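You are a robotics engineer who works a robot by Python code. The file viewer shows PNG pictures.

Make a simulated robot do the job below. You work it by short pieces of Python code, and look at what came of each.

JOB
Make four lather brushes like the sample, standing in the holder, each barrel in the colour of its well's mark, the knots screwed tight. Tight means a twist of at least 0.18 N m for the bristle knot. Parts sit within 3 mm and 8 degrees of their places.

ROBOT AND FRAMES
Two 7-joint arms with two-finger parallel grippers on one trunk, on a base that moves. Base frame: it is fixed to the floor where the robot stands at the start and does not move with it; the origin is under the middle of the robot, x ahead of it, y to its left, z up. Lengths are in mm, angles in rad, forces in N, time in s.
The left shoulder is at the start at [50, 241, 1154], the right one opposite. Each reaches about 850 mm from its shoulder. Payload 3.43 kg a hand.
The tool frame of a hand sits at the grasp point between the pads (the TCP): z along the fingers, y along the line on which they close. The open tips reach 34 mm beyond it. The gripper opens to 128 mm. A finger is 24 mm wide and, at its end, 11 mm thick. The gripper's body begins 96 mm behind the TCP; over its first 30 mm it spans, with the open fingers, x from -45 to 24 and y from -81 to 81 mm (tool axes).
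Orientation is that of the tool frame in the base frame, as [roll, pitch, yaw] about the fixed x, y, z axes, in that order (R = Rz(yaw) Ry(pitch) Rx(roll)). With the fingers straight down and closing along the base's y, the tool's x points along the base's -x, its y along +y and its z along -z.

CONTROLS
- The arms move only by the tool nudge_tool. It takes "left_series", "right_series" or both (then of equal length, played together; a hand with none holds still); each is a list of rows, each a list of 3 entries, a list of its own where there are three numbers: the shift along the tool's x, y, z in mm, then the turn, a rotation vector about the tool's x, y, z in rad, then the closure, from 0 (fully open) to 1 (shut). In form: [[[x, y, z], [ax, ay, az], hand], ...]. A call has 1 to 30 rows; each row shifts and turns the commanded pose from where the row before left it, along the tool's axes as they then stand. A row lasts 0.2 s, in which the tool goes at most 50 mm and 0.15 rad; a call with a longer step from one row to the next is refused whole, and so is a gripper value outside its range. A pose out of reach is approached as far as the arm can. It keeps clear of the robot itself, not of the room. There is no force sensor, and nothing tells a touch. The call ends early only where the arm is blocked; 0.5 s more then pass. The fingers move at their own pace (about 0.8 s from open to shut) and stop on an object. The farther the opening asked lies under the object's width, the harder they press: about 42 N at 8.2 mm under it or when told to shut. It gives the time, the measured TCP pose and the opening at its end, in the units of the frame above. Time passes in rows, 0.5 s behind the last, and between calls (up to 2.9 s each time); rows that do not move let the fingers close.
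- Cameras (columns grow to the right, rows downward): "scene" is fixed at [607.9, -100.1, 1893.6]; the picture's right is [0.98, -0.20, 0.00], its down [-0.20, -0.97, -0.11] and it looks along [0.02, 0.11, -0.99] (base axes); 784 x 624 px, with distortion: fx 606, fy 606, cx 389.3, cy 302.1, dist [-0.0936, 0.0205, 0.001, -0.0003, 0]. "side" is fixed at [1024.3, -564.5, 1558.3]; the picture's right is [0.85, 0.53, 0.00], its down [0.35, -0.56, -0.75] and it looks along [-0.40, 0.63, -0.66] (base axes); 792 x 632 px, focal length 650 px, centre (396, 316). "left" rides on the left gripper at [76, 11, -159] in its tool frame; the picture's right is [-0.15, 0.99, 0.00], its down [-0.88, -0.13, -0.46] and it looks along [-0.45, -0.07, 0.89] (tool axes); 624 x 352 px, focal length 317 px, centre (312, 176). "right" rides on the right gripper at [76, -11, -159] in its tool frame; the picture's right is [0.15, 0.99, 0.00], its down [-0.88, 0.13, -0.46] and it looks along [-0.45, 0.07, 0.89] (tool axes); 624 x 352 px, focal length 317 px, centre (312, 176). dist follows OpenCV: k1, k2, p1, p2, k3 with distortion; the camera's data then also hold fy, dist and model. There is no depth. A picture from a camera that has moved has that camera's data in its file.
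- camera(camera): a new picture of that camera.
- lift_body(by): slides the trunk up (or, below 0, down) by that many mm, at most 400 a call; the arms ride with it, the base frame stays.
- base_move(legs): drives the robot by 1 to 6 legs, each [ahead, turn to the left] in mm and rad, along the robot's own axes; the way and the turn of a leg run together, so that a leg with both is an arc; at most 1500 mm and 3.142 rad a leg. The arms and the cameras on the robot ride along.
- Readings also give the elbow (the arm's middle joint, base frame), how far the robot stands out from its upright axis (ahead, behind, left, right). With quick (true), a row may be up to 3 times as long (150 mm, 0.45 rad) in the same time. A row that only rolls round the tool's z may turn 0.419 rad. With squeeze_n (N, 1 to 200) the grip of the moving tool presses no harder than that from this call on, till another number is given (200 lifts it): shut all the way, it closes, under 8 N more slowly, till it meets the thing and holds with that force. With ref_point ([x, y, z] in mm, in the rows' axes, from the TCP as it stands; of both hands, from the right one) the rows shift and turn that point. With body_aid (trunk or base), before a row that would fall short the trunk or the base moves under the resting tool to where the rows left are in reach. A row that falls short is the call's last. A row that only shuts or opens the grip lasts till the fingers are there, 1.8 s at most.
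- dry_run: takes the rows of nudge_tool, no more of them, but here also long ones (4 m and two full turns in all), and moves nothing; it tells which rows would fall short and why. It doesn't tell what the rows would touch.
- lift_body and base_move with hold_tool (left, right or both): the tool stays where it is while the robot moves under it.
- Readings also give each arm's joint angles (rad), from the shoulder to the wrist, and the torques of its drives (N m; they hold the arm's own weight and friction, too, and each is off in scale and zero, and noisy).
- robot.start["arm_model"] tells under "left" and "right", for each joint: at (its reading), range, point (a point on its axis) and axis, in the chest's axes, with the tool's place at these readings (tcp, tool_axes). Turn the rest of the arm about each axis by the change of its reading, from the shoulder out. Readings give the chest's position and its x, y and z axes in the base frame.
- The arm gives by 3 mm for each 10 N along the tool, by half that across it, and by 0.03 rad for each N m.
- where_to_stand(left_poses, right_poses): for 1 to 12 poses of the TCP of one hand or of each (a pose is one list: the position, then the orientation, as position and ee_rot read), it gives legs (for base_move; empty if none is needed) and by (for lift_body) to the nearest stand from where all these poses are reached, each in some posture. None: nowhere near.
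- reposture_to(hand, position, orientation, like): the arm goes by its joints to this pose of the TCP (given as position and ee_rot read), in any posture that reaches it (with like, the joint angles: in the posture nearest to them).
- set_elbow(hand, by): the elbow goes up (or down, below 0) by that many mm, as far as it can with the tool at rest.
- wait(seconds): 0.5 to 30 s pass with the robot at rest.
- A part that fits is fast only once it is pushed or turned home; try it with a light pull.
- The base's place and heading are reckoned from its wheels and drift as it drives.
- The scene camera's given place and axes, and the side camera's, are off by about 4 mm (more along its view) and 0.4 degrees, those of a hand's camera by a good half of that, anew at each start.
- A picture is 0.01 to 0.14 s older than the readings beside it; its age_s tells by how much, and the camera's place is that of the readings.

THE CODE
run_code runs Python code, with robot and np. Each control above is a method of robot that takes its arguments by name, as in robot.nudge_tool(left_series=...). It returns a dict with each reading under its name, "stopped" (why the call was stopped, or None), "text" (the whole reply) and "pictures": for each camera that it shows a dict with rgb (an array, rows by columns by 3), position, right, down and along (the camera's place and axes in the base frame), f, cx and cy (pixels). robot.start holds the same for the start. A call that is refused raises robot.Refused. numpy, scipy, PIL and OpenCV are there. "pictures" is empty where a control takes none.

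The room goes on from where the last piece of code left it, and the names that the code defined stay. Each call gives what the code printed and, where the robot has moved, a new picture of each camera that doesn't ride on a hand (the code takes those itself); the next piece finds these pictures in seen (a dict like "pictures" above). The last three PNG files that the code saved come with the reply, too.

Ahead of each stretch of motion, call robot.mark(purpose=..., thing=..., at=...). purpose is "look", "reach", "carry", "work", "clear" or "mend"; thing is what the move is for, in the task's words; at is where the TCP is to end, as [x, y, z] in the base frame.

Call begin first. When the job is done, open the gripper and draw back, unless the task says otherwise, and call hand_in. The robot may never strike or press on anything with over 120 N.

Request:
begin()

```text
The code runs in /workdir/runs/start0.
time_s: 0.0
left_position: [329.7, 173.5, 1189.2]
left_ee_rot: [-3.139, 0.0, -3.139]
left_finger_gap: 127.9
left_joint angles: [2.384, 0.742, -1.627, 1.866, 2.307, -1.848, 1.218]
left_joint torques: [12.9, -1.81, 3.4, -1.89, -0.06, -0.05, 0.0]
left_elbow: [216.9, 434.8, 1330.2]
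right_position: [413.0, -151.4, 1117.0]
right_ee_rot: [3.141, 0.001, -3.141]
right_finger_gap: 128.0
right_joint angles: [1.796, 0.599, -1.208, 1.74, -1.279, 2.011, -1.899]
right_joint torques: [12.87, -0.83, 6.21, -1.66, 0.08, 0.06, -0.02]
right_elbow: [306.7, -397.7, 1219.8]
trunk travel left (down, up): [-325.0, 76.0]
robot x, y, heading: [1.6, -0.5, 0.0]
stands out: [458.0, 280.0, 496.0, 469.0]
chest position: [-0.0, -0.4, 1153.9]
chest axes: [[1.0, 0.0, 0.0], [0.0, 1.0, 0.0], [0.0, 0.0, 1.0]]
at 0 s; pictures: scene, side
```

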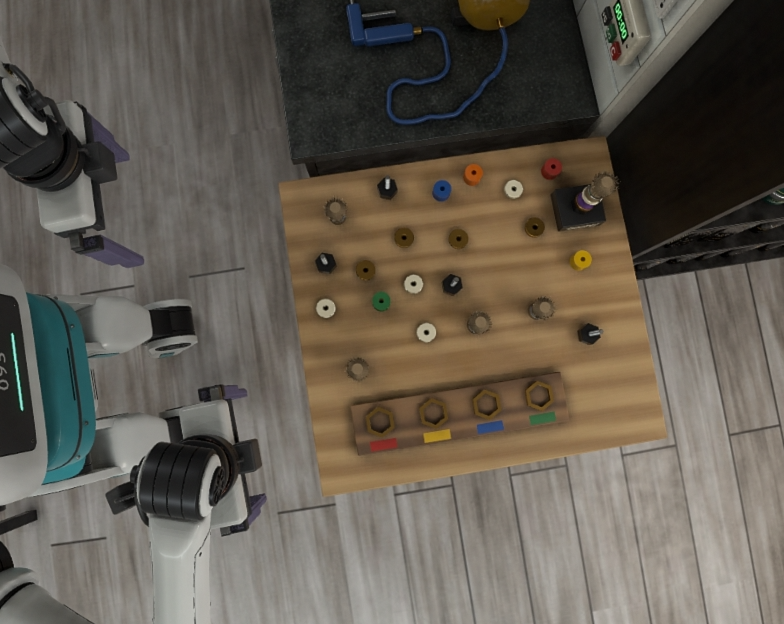

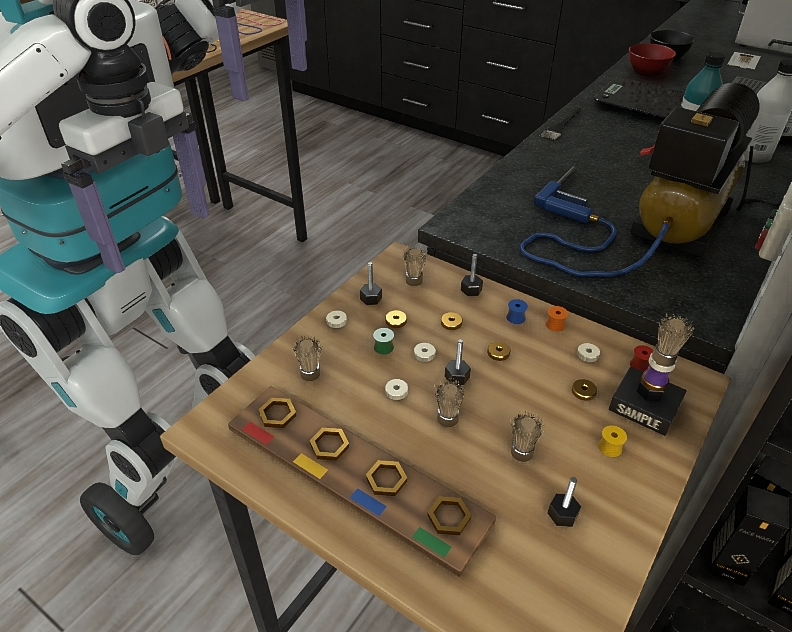

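```python
from PIL import Image
import cv2, json
s=robot.start
for k,v in s.items():
    if k not in('pictures','text'): print(k, v)
for k,p in s['pictures'].items():
    print(k,{a:b for a,b in p.items() if a!='rgb'})
def crop(img,box,sc,name):
    im=Image.fromarray(img).crop(box); im=im.resize((im.width*sc,im.height*sc),Image.BICUBIC); im.save(name)
crop(s['pictures']['side']['rgb'],(580,290,740,480),6,'a.png')
crop(s['pictures']['side']['rgb'],(210,230,620,590),3,'b.png')
crop(s['pictures']['scene']['rgb'],(270,130,680,500),3,'c.png')
```

```text
stopped None
time_s 0.0
left_position [329.7, 173.5, 1189.2]
left_ee_rot [-3.139, 0.0, -3.139]
left_finger_gap 127.9
left_joint angles [2.384, 0.742, -1.627, 1.866, 2.307, -1.848, 1.218]
left_joint torques [12.9, -1.81, 3.4, -1.89, -0.06, -0.05, 0.0]
left_elbow [216.9, 434.8, 1330.2]
right_position [413.0, -151.4, 1117.0]
right_ee_rot [3.141, 0.001, -3.141]
right_finger_gap 128.0
right_joint angles [1.796, 0.599, -1.208, 1.74, -1.279, 2.011, -1.899]
right_joint torques [12.87, -0.83, 6.21, -1.66, 0.08, 0.06, -0.02]
right_elbow [306.7, -397.7, 1219.8]
trunk travel left (down, up) [-325.0, 76.0]
robot x, y, heading [1.6, -0.5, 0.0]
stands out [458.0, 280.0, 496.0, 469.0]
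chest position [-0.0, -0.4, 1153.9]
chest axes [[1.0, 0.0, 0.0], [0.0, 1.0, 0.0], [0.0, 0.0, 1.0]]
arm_model {'left': {'at': [2.38464, 0.74107, -1.6263, 1.86576, 2.30698, -1.849, 1.21754], 'range': [[-1.15192, 2.96706], [-0.40143, 2.56563], [-2.56563, 2.56563], [0.03491, 2.51327], [-2.86234, 2.86234], [-2.00713, 2.00713], [-3.00197, 3.00197]], 'point': [[50.0, 176.8, 0.0], [50.0, 241.2, 0.0], [97.1, 303.9, 49.9], [217.1, 435.7, 175.3], [261.8, 357.8, 214.7], [330.0, 174.0, 271.1], [330.0, 173.9, 216.1]], 'axis': [[0.0, -1.0, 0.0], [-0.7269, 0.0, 0.6868], [-0.5067, -0.675, -0.5363], [0.7, 0.041, -0.7129], [-0.3342, 0.9011, -0.2764], [-0.9377, -0.3475, 0.0011], [0.0004, 0.0021, 1.0]], 'slides': [False, False, False, False, False, False, False], 'tcp': [329.9, 173.5, 35.1], 'tool_axes': [[-1.0, -0.0016, 0.0004], [-0.0016, 1.0, -0.0021], [-0.0004, -0.0021, -1.0]]}, 'right': {'at': [1.79559, 0.59812, -1.20847, 1.74009, -1.27985, 2.00992, -1.89962], 'range': [[-1.15192, 2.96706], [-0.40143, 2.56563], [-2.56563, 2.56563], [0.03491, 2.51327], [-2.86234, 2.86234], [-2.00713, 2.00713], [-3.00197, 3.00197]], 'point': [[50.0, -176.7, 0.0], [50.0, -241.1, 0.0], [124.9, -293.5, 17.1], [308.4, -400.2, 66.4], [353.8, -326.5, 112.4], [413.5, -151.8, 199.1], [413.5, -151.8, 144.1]], 'axis': [[0.0, -1.0, 0.0], [0.2229, 0.0, -0.9748], [0.8056, -0.5631, 0.1842], [-0.403, -0.2929, 0.8671], [0.2923, 0.8566, 0.4252], [-0.9464, 0.323, 0.0], [0.0, 0.0001, -1.0]], 'slides': [False, False, False, False, False, False, False], 'tcp': [413.5, -151.8, -36.9], 'tool_axes': [[-1.0, 0.0, 0.0], [0.0, 1.0, 0.0001], [0.0, 0.0001, -1.0]]}}
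scene {'position': array([ 607.9, -100.1, 1893.6]), 'right': array([ 0.9798, -0.2001,  0.    ]), 'down': array([-0.1988, -0.9733, -0.1149]), 'along': array([ 0.023 ,  0.1126, -0.9934]), 'f': 606.0, 'cx': 389.3, 'cy': 302.1, 'fy': 606.0, 'dist': array([-0.0936,  0.0205,  0.001 , -0.0003,  0.    ]), 'model': 'radial', 'age_s': 0.046}
right {'position': array([ 336.4, -161.9, 1276.4]), 'right': array([-1.466e-01,  9.892e-01,  2.000e-04]), 'down': array([0.8811, 0.1305, 0.4546]), 'along': array([ 0.4495,  0.0668, -0.8907]), 'f': 317.3, 'cx': 312.0, 'cy': 176.0, 'age_s': 0.029}
left {'position': array([ 253. ,  185.6, 1348.6]), 'right': array([ 0.1454,  0.9894, -0.0011]), 'down': array([ 0.8813, -0.129 ,  0.4547]), 'along': array([ 0.4497, -0.0671, -0.8906]), 'f': 317.3, 'cx': 312.0, 'cy': 176.0, 'age_s': 0.048}
side {'position': array([1024.3, -564.5, 1558.3]), 'right': array([0.8461, 0.5331, 0.    ]), 'down': array([ 0.3544, -0.5625, -0.747 ]), 'along': array([-0.3982,  0.632 , -0.6648]), 'f': 649.8, 'cx': 396.0, 'cy': 316.0, 'age_s': 0.031}
at 0 s; pictures: a.png, b.png, c.png
```

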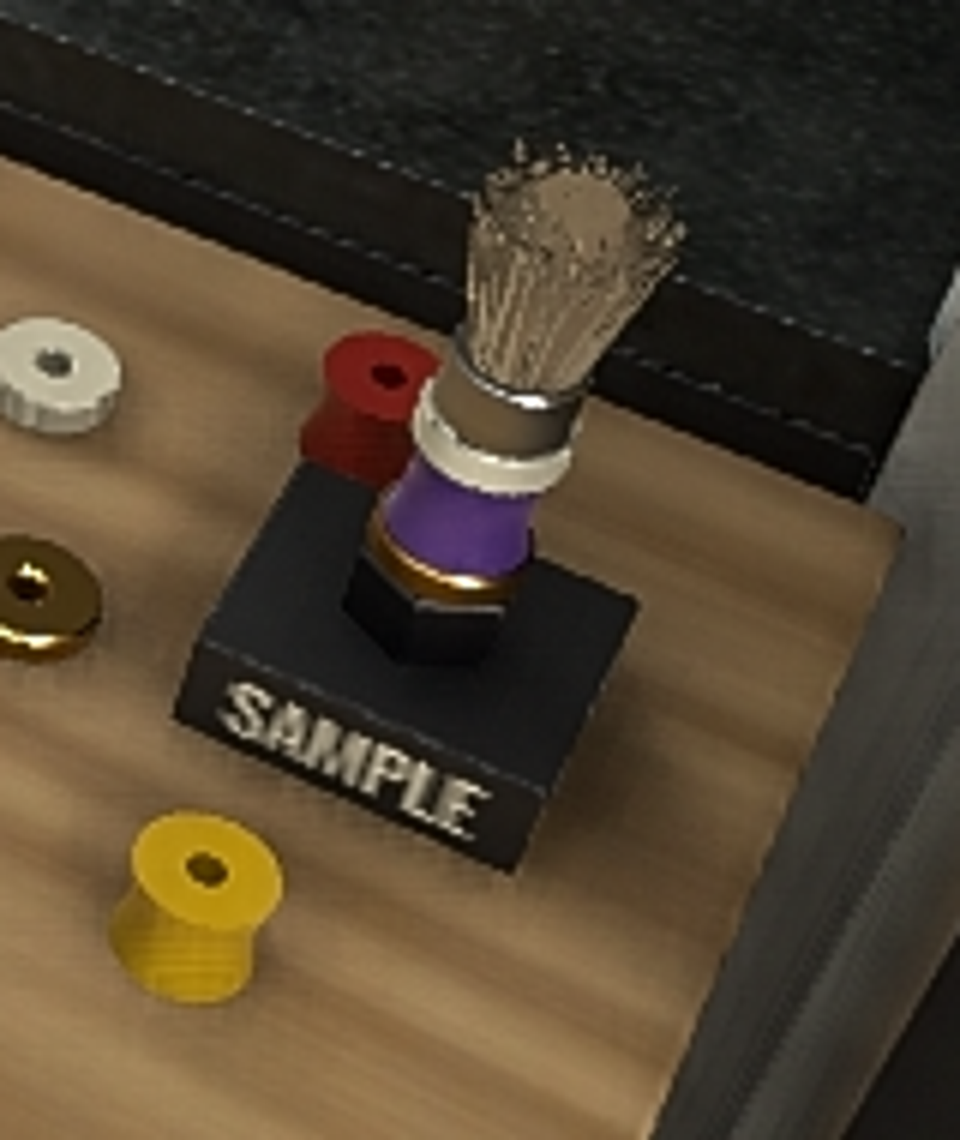

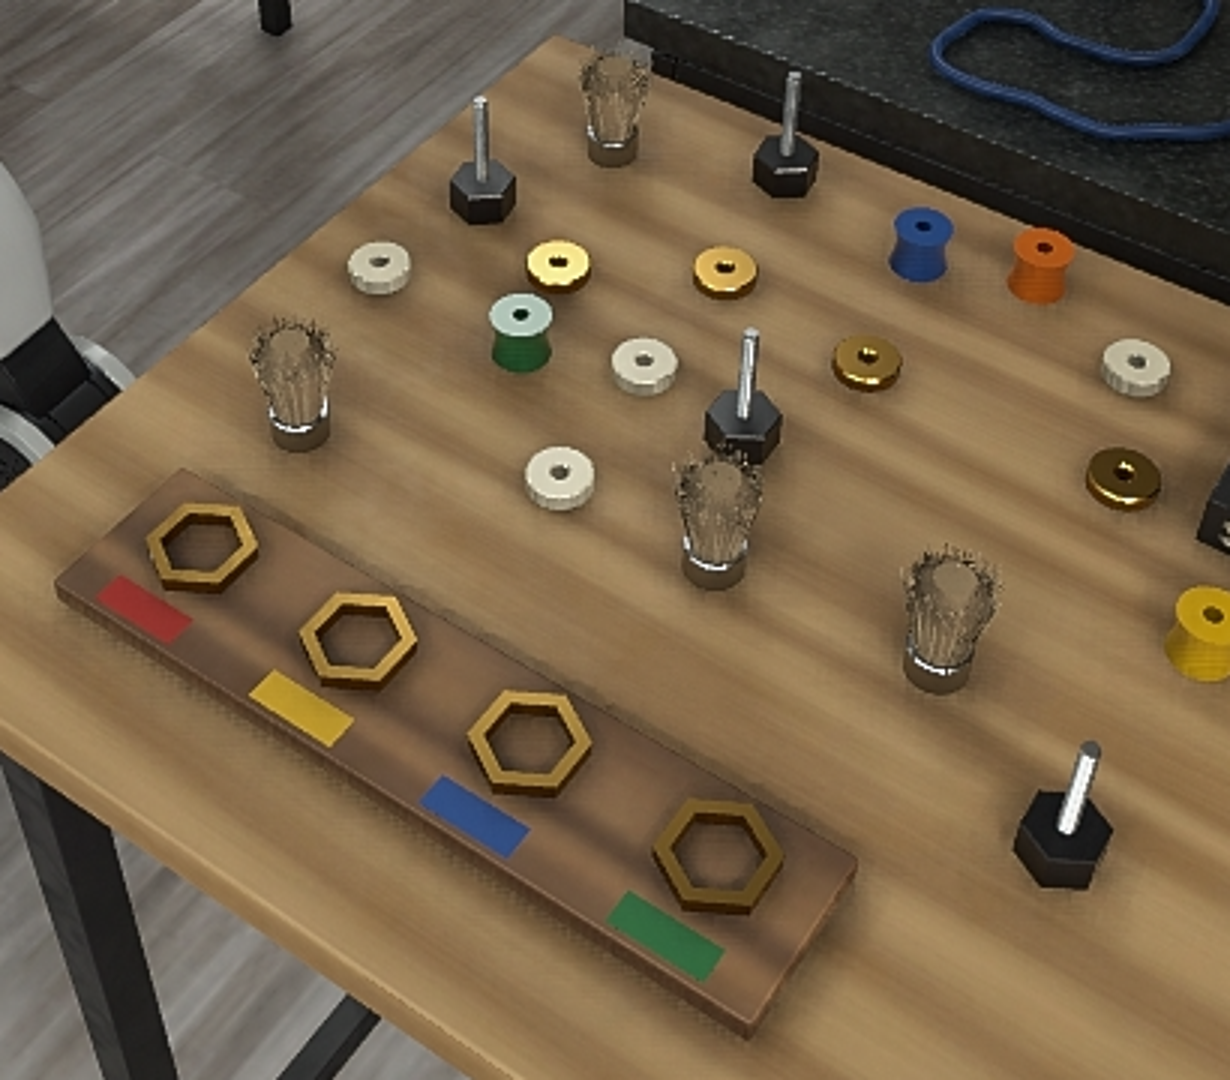

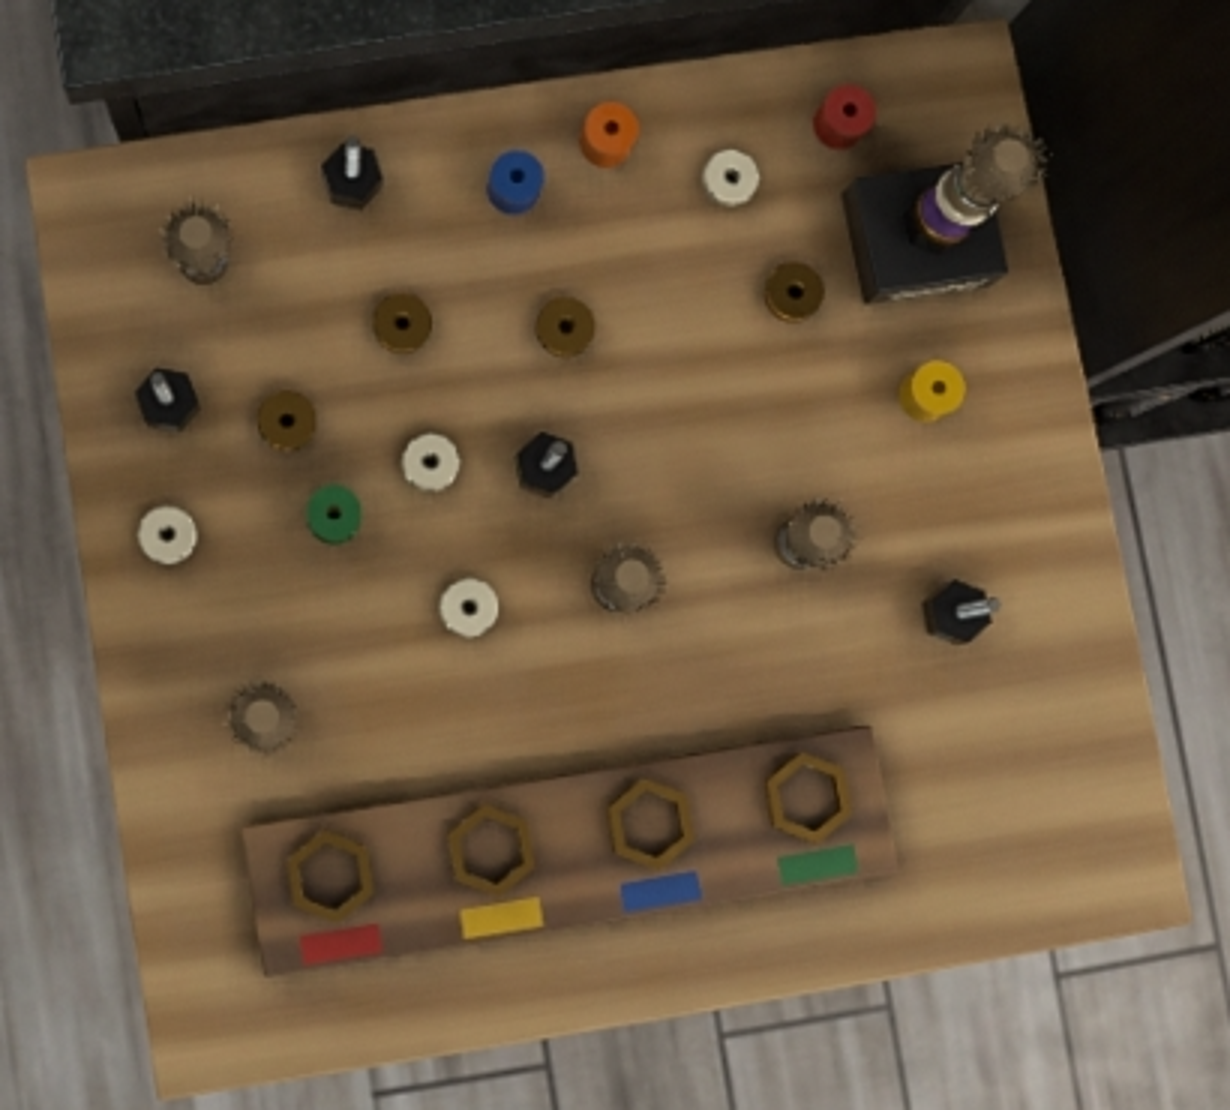

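```python
for c in ('left','right'):
    crop(s['pictures'][c]['rgb'],(0,0,624,352),2,c+'.png')
crop(s['pictures']['scene']['rgb'],(530,140,640,250),9,'c.png')
```

```text
at 0 s; pictures: left.png, right.png, c.png
```

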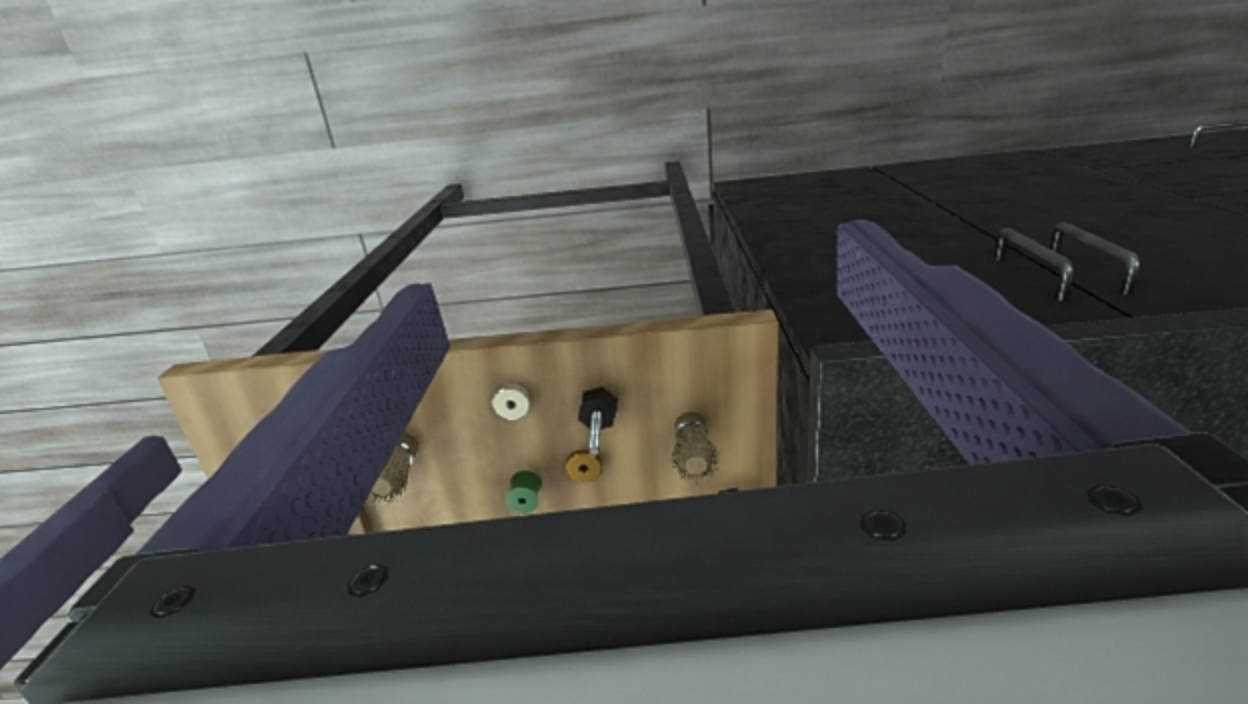

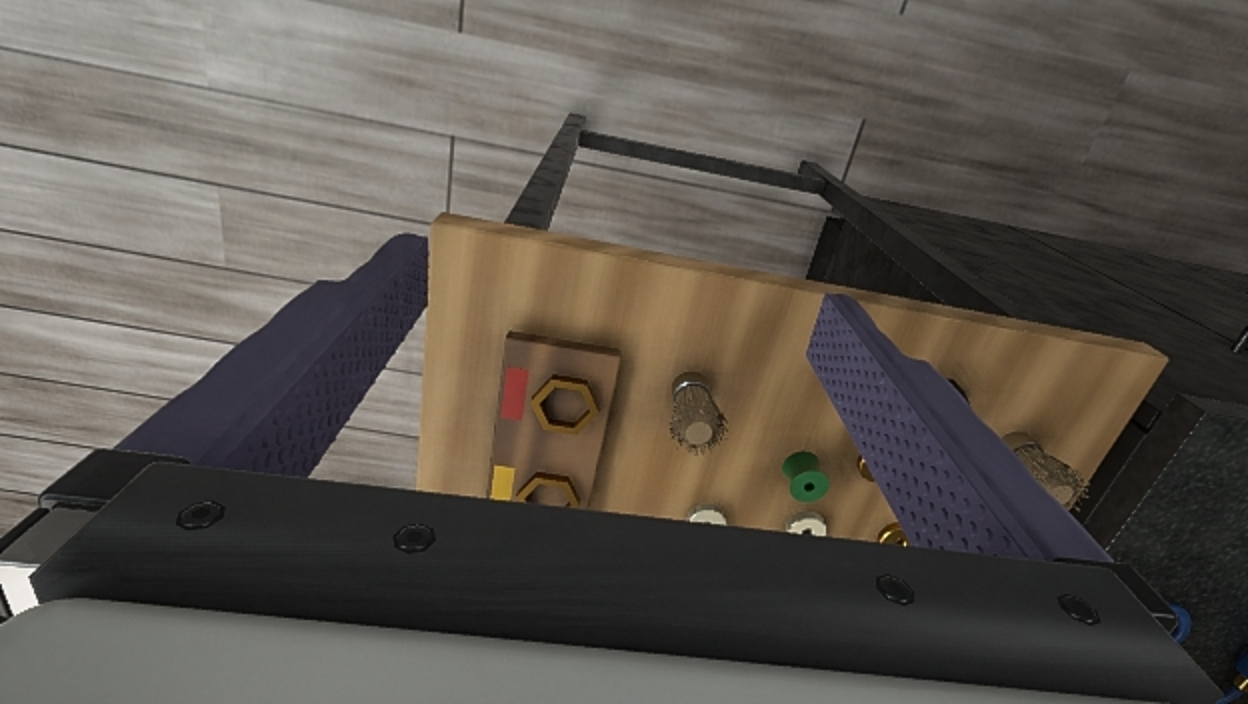

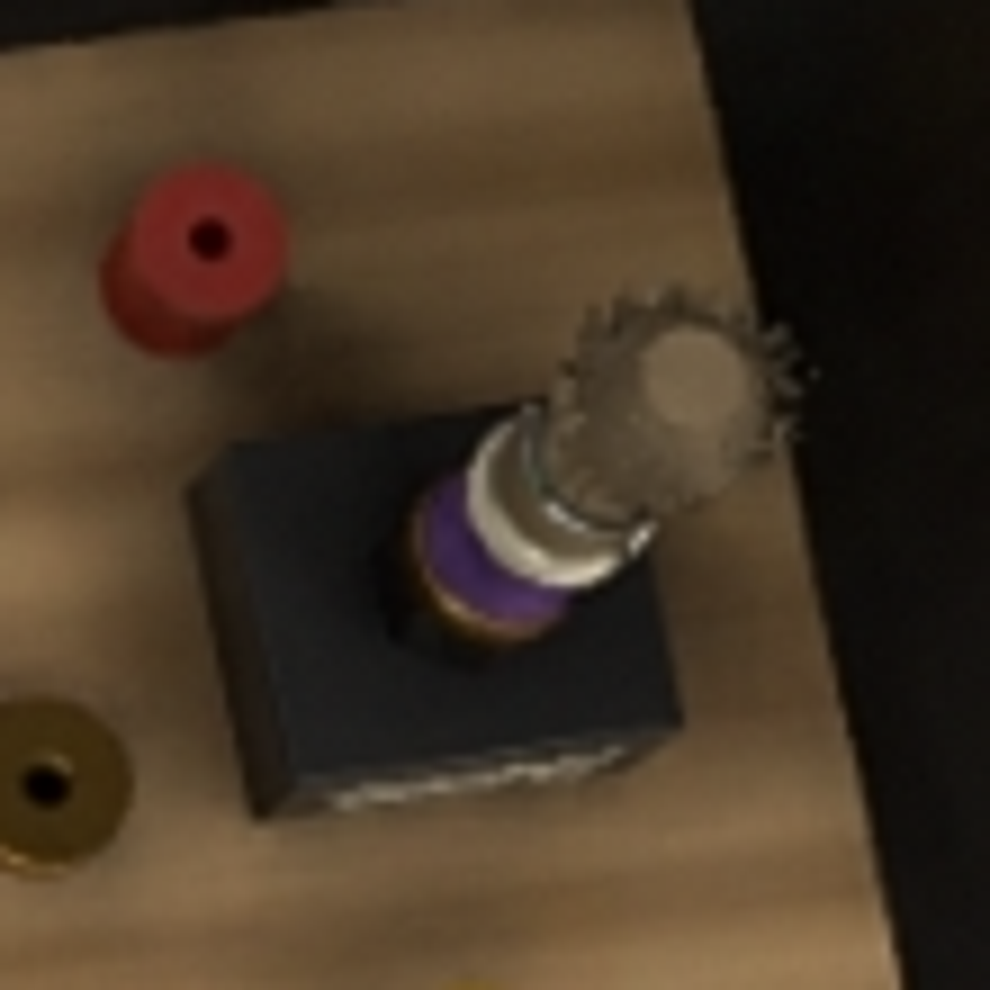

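```python
from scipy.spatial.transform import Rotation as Rot
from scipy.optimize import least_squares
def Rcam(c): 
    M=np.array([c['right'],c['down'],c['along']],float)
    U,_,Vt=np.linalg.svd(M); return U@Vt
def proj(c,P):
    P=np.atleast_2d(np.asarray(P,float)); q=(P-np.array(c['position']))@Rcam(c).T
    x=q[:,0]/q[:,2]; y=q[:,1]/q[:,2]
    if c.get('dist') is not None:
        k1,k2,p1,p2,k3=c['dist']; r2=x*x+y*y; d=1+k1*r2+k2*r2*r2+k3*r2**3
        x,y=x*d+2*p1*x*y+p2*(r2+2*x*x), y*d+p1*(r2+2*y*y)+2*p2*x*y
    return np.stack([c['f']*x+c['cx'],c.get('fy',c['f'])*y+c['cy']],1)
def ray(c,u,v):
    x=(u-c['cx'])/c['f']; y=(v-c['cy'])/c.get('fy',c['f'])
    if c.get('dist') is not None:
        x,y=cv2.undistortPoints(np.array([[[x,y]]],float),np.eye(3),np.array(c['dist'],float))[0,0]
    d=Rcam(c).T@np.array([x,y,1.]); return d/np.linalg.norm(d)
def onz(c,u,v,z):
    d=ray(c,u,v); p=np.array(c['position'],float); return p+d*(z-p[2])/d[2]
def tri(obs):
    A=np.zeros((3,3)); b=np.zeros(3)
    for c,u,v in obs:
        d=ray(c,u,v); M=np.eye(3)-np.outer(d,d); A+=M; b+=M@np.array(c['position'])
    P=np.linalg.solve(A,b)
    return P,[np.round(proj(c,P)[0]-[u,v],1) for c,u,v in obs]
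P0=s['pictures']; sc,sd=P0['scene'],P0['side']
def S(x,y): return (270+x/3,130+y/3)
def D(x,y): return (210+x/3,230+y/3)
feat={'collarA':(S(167.5,535),D(380,262)),'collarB':(S(431,462),D(645,360)),'collarC':(S(469.5,607.5),D(560,472)),'collarD':(S(732,177),D(1136.5,361)),
'ringA':(S(287,421),D(558.5,262)),'ringB':(S(402.5,323),D(725,267)),'ringC':(S(566,326),D(868,357)),'ringD':(S(795.5,292),D(1124,472)),
'green':(S(334,514),D(521,314)),'blue':(S(517.5,177),D(923.5,226)),'orange':(S(612,128),D(1045,247)),'yellow':(S(939,388),D(1212.5,614)),'red':(S(850,110),(580+389/6,290+376/6)),
'rodA':(S(159,380),D(480,100)),'rodB':(S(353,145),D(795,76)),'rodC':(S(560,448),D(751,332)),'rodD':(S(993,606),D(1091,748)),
'wellR':(S(331,874),D(202,545)),'wellY':(S(491,848),D(358.5,638)),'wellB':(S(651,822),D(530,741)),'wellG':(S(809,797),D(718,853)),
'knotA':(S(262,718),D(291,342)),'knotB':(S(196,233),D(616,65)),'knotC':(S(632,579),D(720,475)),'knotD':(S(826,533),D(955,571)),
'tab1':(S(27,158),D(556,37)),'hold1':(S(246,828),D(184,468)),'hold2':(S(266,974),D(55,583)),'hold3':(S(871,728),D(857,859)),
'samp':((530+697/9,140+376/9),(580+590/6,290+206/6))}
for k,(a,b) in feat.items():
    P,e=tri([(sc,*a),(sd,*b)]); print(k,P.round(1),e)
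```

```text
collarA [529.2  31.5 870.8] [array([ 2.6, -3.2]), array([-4.4,  0.5])]
collarB [684.6  42.6 870.2] [array([ 2.9, -3.3]), array([-4.9,  0.7])]
collarC [688.5 -43.  869.7] [array([ 2.7, -3.2]), array([-5. ,  0.7])]
collarD [892.8 172.  870.2] [array([ 3.4, -3.1]), array([-5.4,  1.1])]
ringA [608.7  82.2 870. ] [array([ 2.8, -3.2]), array([-4.5,  0.6])]
ringB [685.2 124.8 870.4] [array([ 3. , -3.2]), array([-4.7,  0.8])]
ringC [777.7 104.6 869.1] [array([ 3.2, -3.2]), array([-5.1,  0.9])]
ringD [913.4  97.6 869.9] [array([ 3.5, -3.1]), array([-5.7,  1.1])]
green [624.1  22.4 887.7] [array([ 2.8, -3.3]), array([-4.8,  0.6])]
blue [766.4 191.7 887. ] [array([ 3.2, -3.2]), array([-4.8,  1. ])]
orange [826.6 209.7 886.9] [array([ 3.4, -3.2]), array([-5.1,  1.1])]
yellow [976.7  23.8 886.3] [array([ 3.5, -2.9]), array([-6.1,  1. ])]
red [966.3 193.9 885.6] [array([ 3.7, -3.1]), array([-5.8,  1.2])]
rodA [545.6 105.8 936.8] [array([ 2.7, -3.2]), array([-4.2,  0.5])]
rodB [674.9 213.9 935. ] [array([ 3.3, -3.5]), array([-4.9,  0.9])]
rodC [748.8  26.9 935.2] [array([ 2.9, -3.1]), array([-4.9,  0.8])]
rodD [ 961.  -102.7  932.2] [array([ 3.7, -3.2]), array([-7.,  1.])]
wellR [ 581.4 -172.5  879.7] [array([ 2. , -2.9]), array([-4.4,  0.4])]
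wellY [ 671.1 -176.3  878.9] [array([ 2.2, -3. ]), array([-4.8,  0.6])]
wellB [ 761.4 -180.6  878.2] [array([ 2.4, -3. ]), array([-5.1,  0.7])]
wellG [ 851.4 -185.4  879. ] [array([ 2.7, -3. ]), array([-5.7,  0.8])]
knotA [564.  -81.  922.4] [array([ 2.6, -3.4]), array([-4.9,  0.4])]
knotB [580.6 185.7 923.5] [array([ 3. , -3.4]), array([-4.5,  0.7])]
knotC [773.8 -48.4 922.9] [array([ 3.1, -3.4]), array([-5.6,  0.8])]
knotD [882.3 -45.7 925.6] [array([ 3.4, -3.2]), array([-6.1,  1. ])]
tab1 [488.5 270.2 857.4] [array([ 2.7, -3.1]), array([-3.8,  0.6])]
hold1 [ 540.5 -138.4  875. ] [array([ 2.2, -3.1]), array([-4.5,  0.4])]
hold2 [ 534.9 -219.5  871.7] [array([ 1.9, -2.9]), array([-4.4,  0.4])]
hold3 [ 896.7 -155.5  872.7] [array([ 3.1, -3.1]), array([-6.2,  0.9])]
samp [ 997.2  117.1 1015.9] [array([ 4.2, -3.2]), array([-6.6,  1.6])]
at 0 s; pictures: none, as the robot has not moved
```

```python
crop(sc['rgb'],(0,40,300,624),2,'a.png')
crop(sd['rgb'],(0,0,330,600),2,'b.png')
for n,(u,v) in {'t1':(279,183),'t2':(323,496),'t3':(667,437),'t4':(606,137)}.items(): print(n,onz(sc,u,v,860).round())
for z in (880,900,920): print('counter',onz(sc,293,163,z).round(),onz(sc,598,117,z).round())
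print(tri([(sc,293,163),(sd,419,230)]))
down=[np.pi,0,np.pi]
print(robot.where_to_stand(right_poses=[[977,24,900]+down,[961,-103,900]+down,[581,-172,1000]+down]))
print(robot.where_to_stand(right_poses=[[977,24,900]+down,[961,-103,900]+down,[581,-172,1000]+down,[966,194,900]+down,[529,31,900]+down,[580,186,900]+down]))
```

```text
t1 [483. 264. 860.]
t2 [ 458. -280.  860.]
t3 [1052. -306.  860.]
t4 [1076.  233.  860.]
counter [516. 288. 880.] [1063.  266.  880.]
counter [518. 280. 900.] [1054.  259.  900.]
counter [519. 272. 920.] [1045.  252.  920.]
(array([523.57524476, 291.785754  , 884.585067  ]), [array([ 3.6, -4. ]), array([-5.1,  0.8])])
{'stopped': None, 'text': 'legs: [[0.0, -0.726], [903.1, 0.0], [0.0, 2.297]]\nby: 0.0', 'legs': [[0.0, -0.726], [903.1, 0.0], [0.0, 2.297]], 'by': 0.0, 'pictures': {}}
{'stopped': None, 'text': 'legs: None\nby: None', 'legs': None, 'by': None, 'pictures': {}}
at 0 s; pictures: scene, side, a.png, b.png
```

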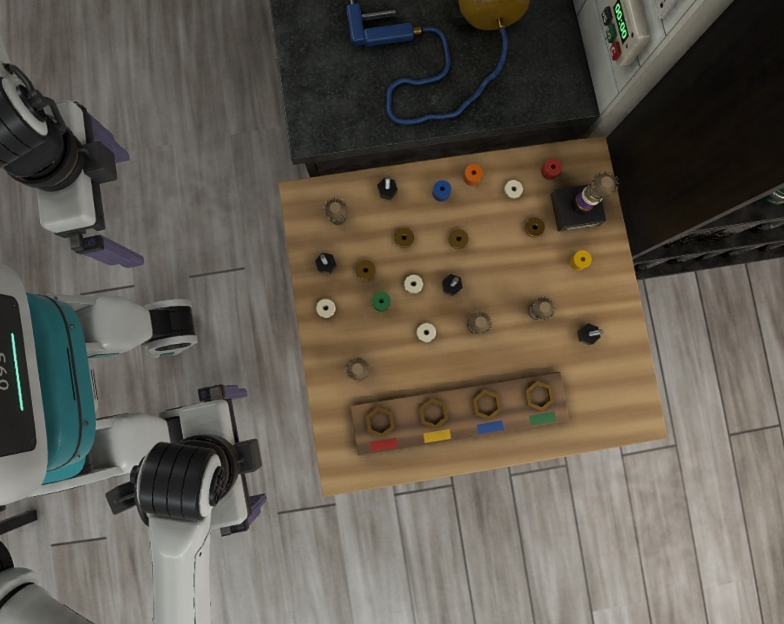

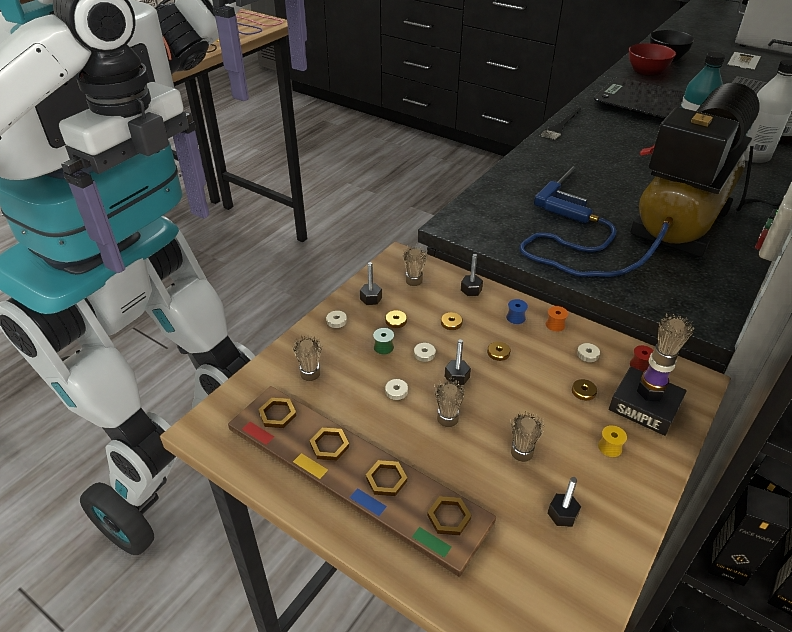

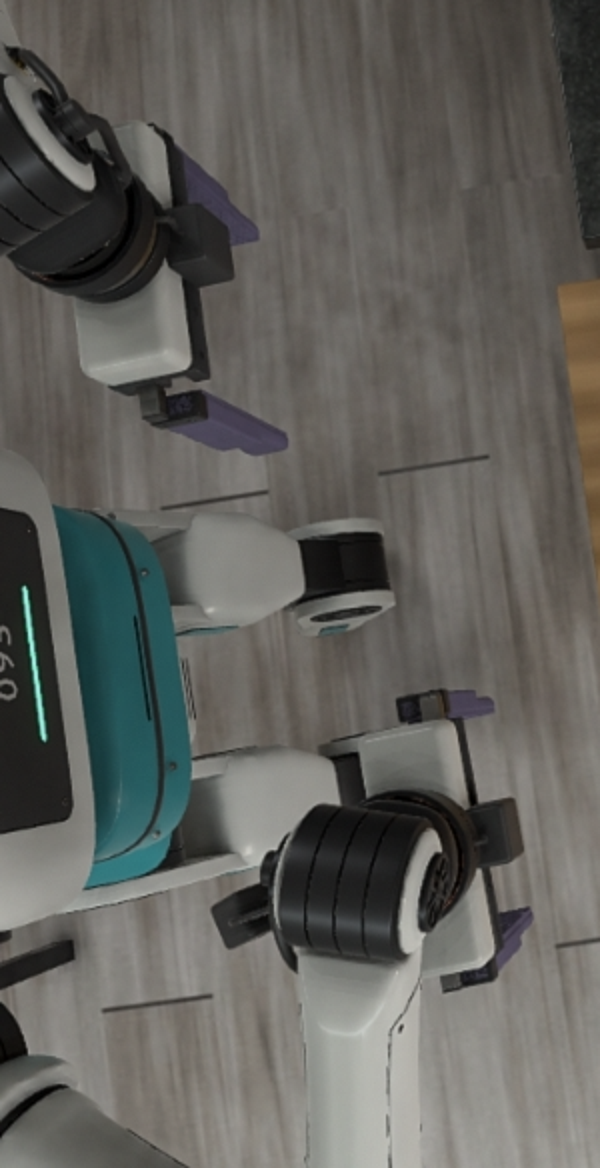

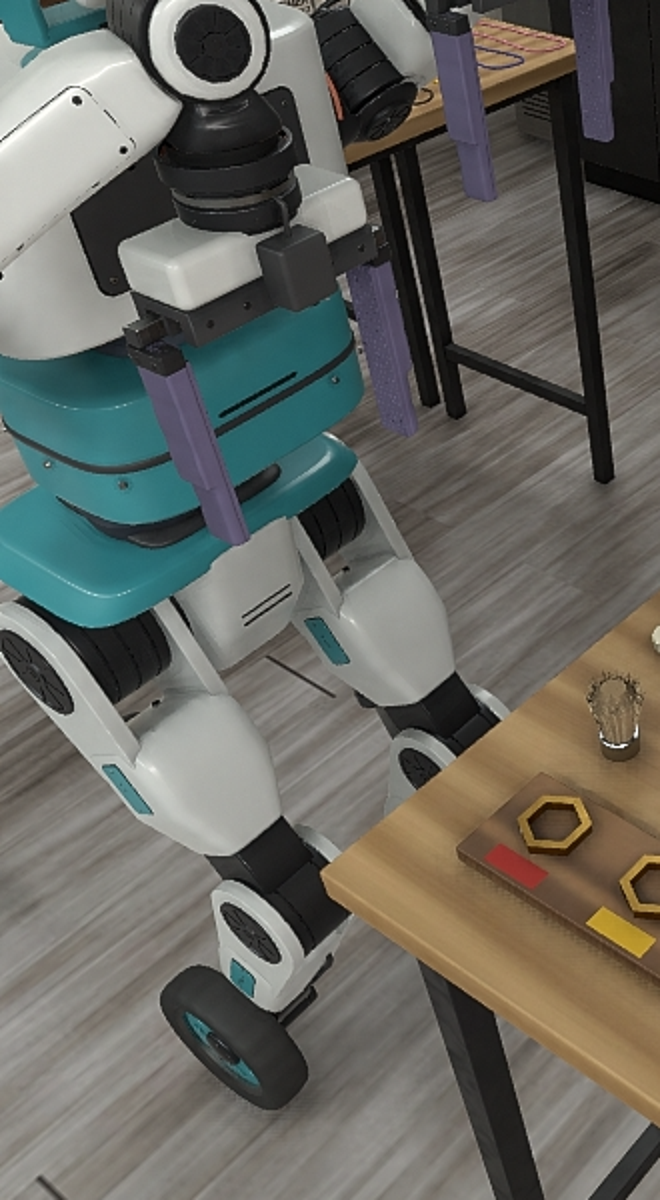

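```python
L0,R0=P0['left'],P0['right']
print('screwL',tri([(sc,143/2,40+573/2),(sd,335/2,380/2)]))
print('screwR',tri([(sc,172/2,40+766/2),(sd,123/2,485/2)]))
print('slot',tri([(sc,148/2,40+720/2),(sd,221/2,416/2)]))
print('kneeL',tri([(sc,345/2,40+612/2),(sd,418/2,765/2)]))
print('bar1',tri([(L0,445/2,208/2),(R0,580/2,140/2)]))
print('bar2',tri([(L0,668/2,188/2),(R0,822/2,183/2)]))
print('foot1',onz(L0,452/2,187/2,0),onz(R0,577/2,117/2,0))
print('foot2',onz(L0,673/2,163/2,0),onz(R0,808/2,163/2,0))
print('corner',tri([(L0,778/2,322/2),(R0,1168/2,358/2)]),tri([(L0,160/2,378/2),(R0,431/2,222/2)]))
print('wheel',onz(sd,235/2,1040/2,100))
for x in (700,750,800,850,900):
    print(x,robot.where_to_stand(right_poses=[[x,-241,900]+down])['text'])
```

```text
screwL (array([131.78391117,  73.88161455, 955.62752304]), [array([ 2.7, -3.4]), array([-4. , -0.2])])
screwR (array([102.46030034, -99.74891503, 933.58517378]), [array([-6.6, 10.9]), array([13.1,  0.2])])
slot (array([131.86751038, -42.79253605, 980.70460089]), [array([ 2.7, -3.7]), array([-4.4, -0.4])])
kneeL (array([108.69934864,  67.61343446, 441.13961641]), [array([ 1. , -1.3]), array([-1.8,  0.1])])
bar1 (array([ 520.25733639, -213.99243741,   94.22856431]), [array([0.4, 0.9]), array([-0.1, -1.1])])
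bar2 (array([532.20254819, 227.36388721, 122.8271193 ]), [array([-0.2, -0.7]), array([-0. ,  0.8])])
foot1 [ 495.25521727 -217.82468609    0.        ] [ 498.09472281 -227.91523678    0.        ]
foot2 [513.84873528 248.31703915   0.        ] [516.36486956 229.66219669   0.        ]
corner (array([498.22398804, 284.62736212, 844.28462128]), [array([0. , 0.1]), array([ 0. , -0.1])]) (array([ 474.24622671, -277.05391531,  842.13181714]), [array([0.1, 0.3]), array([-0. , -0.4])])
wheel [ -28.99007472 -196.49378633  100.        ]
700 legs: [[150.0, 0.0], [0.0, 0.262]]
by: 0.0
750 legs: [[150.0, 0.0], [0.0, 0.262]]
by: 0.0
800 legs: [[150.0, 0.0], [0.0, 0.524]]
by: 0.0
850 legs: [[0.0, -0.464], [167.7, 0.0], [0.0, 1.511]]
by: 0.0
900 legs: [[0.0, -1.03], [437.3, 0.0], [0.0, 2.077]]
by: 0.0
at 0 s; pictures: scene, side
```

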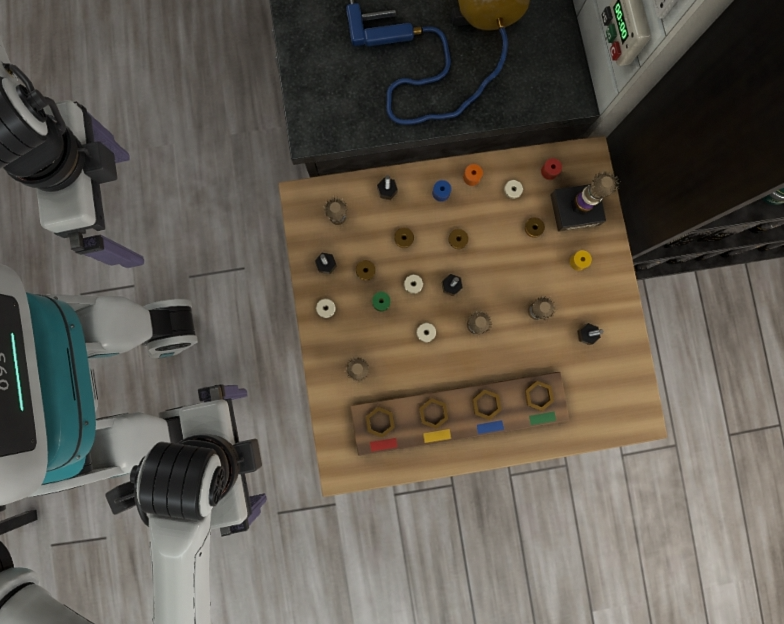

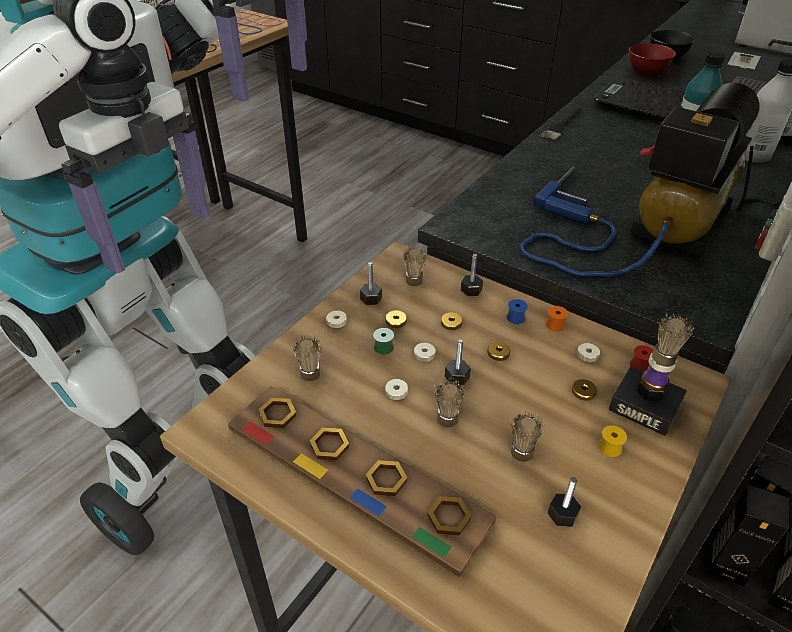

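```python
AM=s['arm_model']
def fk(h,q,chest=np.zeros(3),Rc=np.eye(3),full=False):
    m=AM[h]; R=np.eye(3); t=np.zeros(3); pts=[]
    for i in range(7):
        p=np.array(m['point'][i]); a=np.array(m['axis'][i]); a=a/np.linalg.norm(a)
        pts.append(R@p+t)
        Ri=Rot.from_rotvec(a*(q[i]-m['at'][i])).as_matrix()
        t=R@(p-Ri@p)+t; R=R@Ri
    P=R@np.array(m['tcp'])+t; Rt=R@np.array(m['tool_axes']).T
    if full: return chest+Rc@P,Rc@Rt,[chest+Rc@p for p in pts]
    return chest+Rc@P,Rc@Rt
for h in('right','left'):
    for e in (0.035,0.2,0.4,0.6,0.8,1.0,2.0,2.5):
        q=list(AM[h]['at']); q[3]=e; _,_,pts=fk(h,q,full=True); print(h,e,np.linalg.norm(pts[5]-pts[1]).round(1),end='; ')
    print()
for k,(a,b) in feat.items():
    P,e=tri([(sc,*a),(sd,*b)]); P=P+[10,8,0]
    print(k,P[:2].round(),'R',np.hypot(P[0]-357,P[1]+241).round(),'L',np.hypot(P[0]-357,P[1]-241).round())
```

```text
right 0.035 610.5; right 0.2 610.9; right 0.4 605.7; right 0.6 594.5; right 0.8 577.4; right 1.0 554.5; right 2.0 363.4; right 2.5 230.5; 
left 0.035 610.6; left 0.2 610.9; left 0.4 605.8; left 0.6 594.6; left 0.8 577.4; left 1.0 554.5; left 2.0 363.3; left 2.5 230.5; 
collarA [539.  40.] R 334.0 L 272.0
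collarB [695.  51.] R 446.0 L 388.0
collarC [699. -35.] R 399.0 L 439.0
collarD [903. 180.] R 689.0 L 549.0
ringA [619.  90.] R 422.0 L 302.0
ringB [695. 133.] R 504.0 L 355.0
ringC [788. 113.] R 557.0 L 449.0
ringD [923. 106.] R 664.0 L 582.0
green [634.  30.] R 388.0 L 348.0
blue [776. 200.] R 608.0 L 421.0
orange [837. 218.] R 664.0 L 480.0
yellow [987.  32.] R 686.0 L 664.0
red [976. 202.] R 761.0 L 621.0
rodA [556. 114.] R 407.0 L 236.0
rodB [685. 222.] R 567.0 L 328.0
rodC [759.  35.] R 487.0 L 452.0
rodD [971. -95.] R 631.0 L 700.0
wellR [ 591. -164.] R 247.0 L 468.0
wellY [ 681. -168.] R 332.0 L 522.0
wellB [ 771. -173.] R 420.0 L 586.0
wellG [ 861. -177.] R 508.0 L 655.0
knotA [574. -73.] R 274.0 L 382.0
knotB [591. 194.] R 493.0 L 238.0
knotC [784. -40.] R 472.0 L 511.0
knotD [892. -38.] R 573.0 L 604.0
tab1 [498. 278.] R 538.0 L 146.0
hold1 [ 550. -130.] R 223.0 L 419.0
hold2 [ 545. -212.] R 190.0 L 490.0
hold3 [ 907. -148.] R 558.0 L 673.0
samp [1007.  125.] R 746.0 L 660.0
at 0 s; pictures: none, as the robot has not moved
```

```python
robot.mark(purpose='reach',thing='brush parts on the table',at=[723,-151,1117])
r=robot.base_move(legs=[[310,0]])
print(r['text'])
ST=r
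pl=robot.camera(camera='left'); pr=robot.camera(camera='right')
print(pr['text'])
print({a:b for a,b in pr['pictures']['right'].items() if a!='rgb'})
print({a:b for a,b in pl['pictures']['left'].items() if a!='rgb'})
crop(pl['pictures']['left']['rgb'],(0,0,624,352),2,'left.png'); crop(pr['pictures']['right']['rgb'],(0,0,624,352),2,'right.png')
```

```text
time_s: 6.2
left_position: [551.3, 172.4, 1189.4]
left_ee_rot: [-3.141, -0.002, -3.141]
left_finger_gap: 127.9
left_joint angles: [2.384, 0.742, -1.627, 1.866, 2.307, -1.848, 1.218]
left_joint torques: [12.95, -1.96, 3.47, -1.85, -0.07, -0.03, 0.05]
left_elbow: [439.1, 433.4, 1329.4]
right_position: [634.1, -154.5, 1116.4]
right_ee_rot: [-3.142, -0.001, 3.138]
right_finger_gap: 128.0
right_joint angles: [1.796, 0.599, -1.208, 1.74, -1.279, 2.011, -1.899]
right_joint torques: [12.56, -0.33, 6.13, -1.41, 0.04, 0.06, -0.02]
right_elbow: [528.8, -404.3, 1218.9]
trunk travel left (down, up): [-325.0, 76.0]
robot x, y, heading: [220.2, -1.7, -0.009]
stands out: [458.0, 280.0, 496.0, 469.0]
chest position: [221.1, -1.1, 1154.6]
chest axes: [[1.0, -0.0031, 0.0], [0.0031, 1.0, 0.0], [0.0, 0.0, 1.0]]
stopped in leg 1: the robot was blocked (the scanner: something stands in the base's way); the commanded pose is now the measured one
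taken
{'position': array([ 556.8, -165.4, 1276.1]), 'right': array([-1.432e-01,  9.897e-01,  3.000e-04]), 'down': array([0.8809, 0.1273, 0.4558]), 'along': array([ 0.4511,  0.0655, -0.8901]), 'f': 317.3, 'cx': 312.0, 'cy': 176.0, 'age_s': 0.025}
{'position': array([ 473.9,  184.4, 1347.9]), 'right': array([ 0.1489,  0.9888, -0.0016]), 'down': array([ 0.8798, -0.1318,  0.4567]), 'along': array([ 0.4514, -0.0694, -0.8897]), 'f': 317.3, 'cx': 312.0, 'cy': 176.0, 'age_s': 0.044}
at 6 s; pictures: scene, side, left.png, right.png
```

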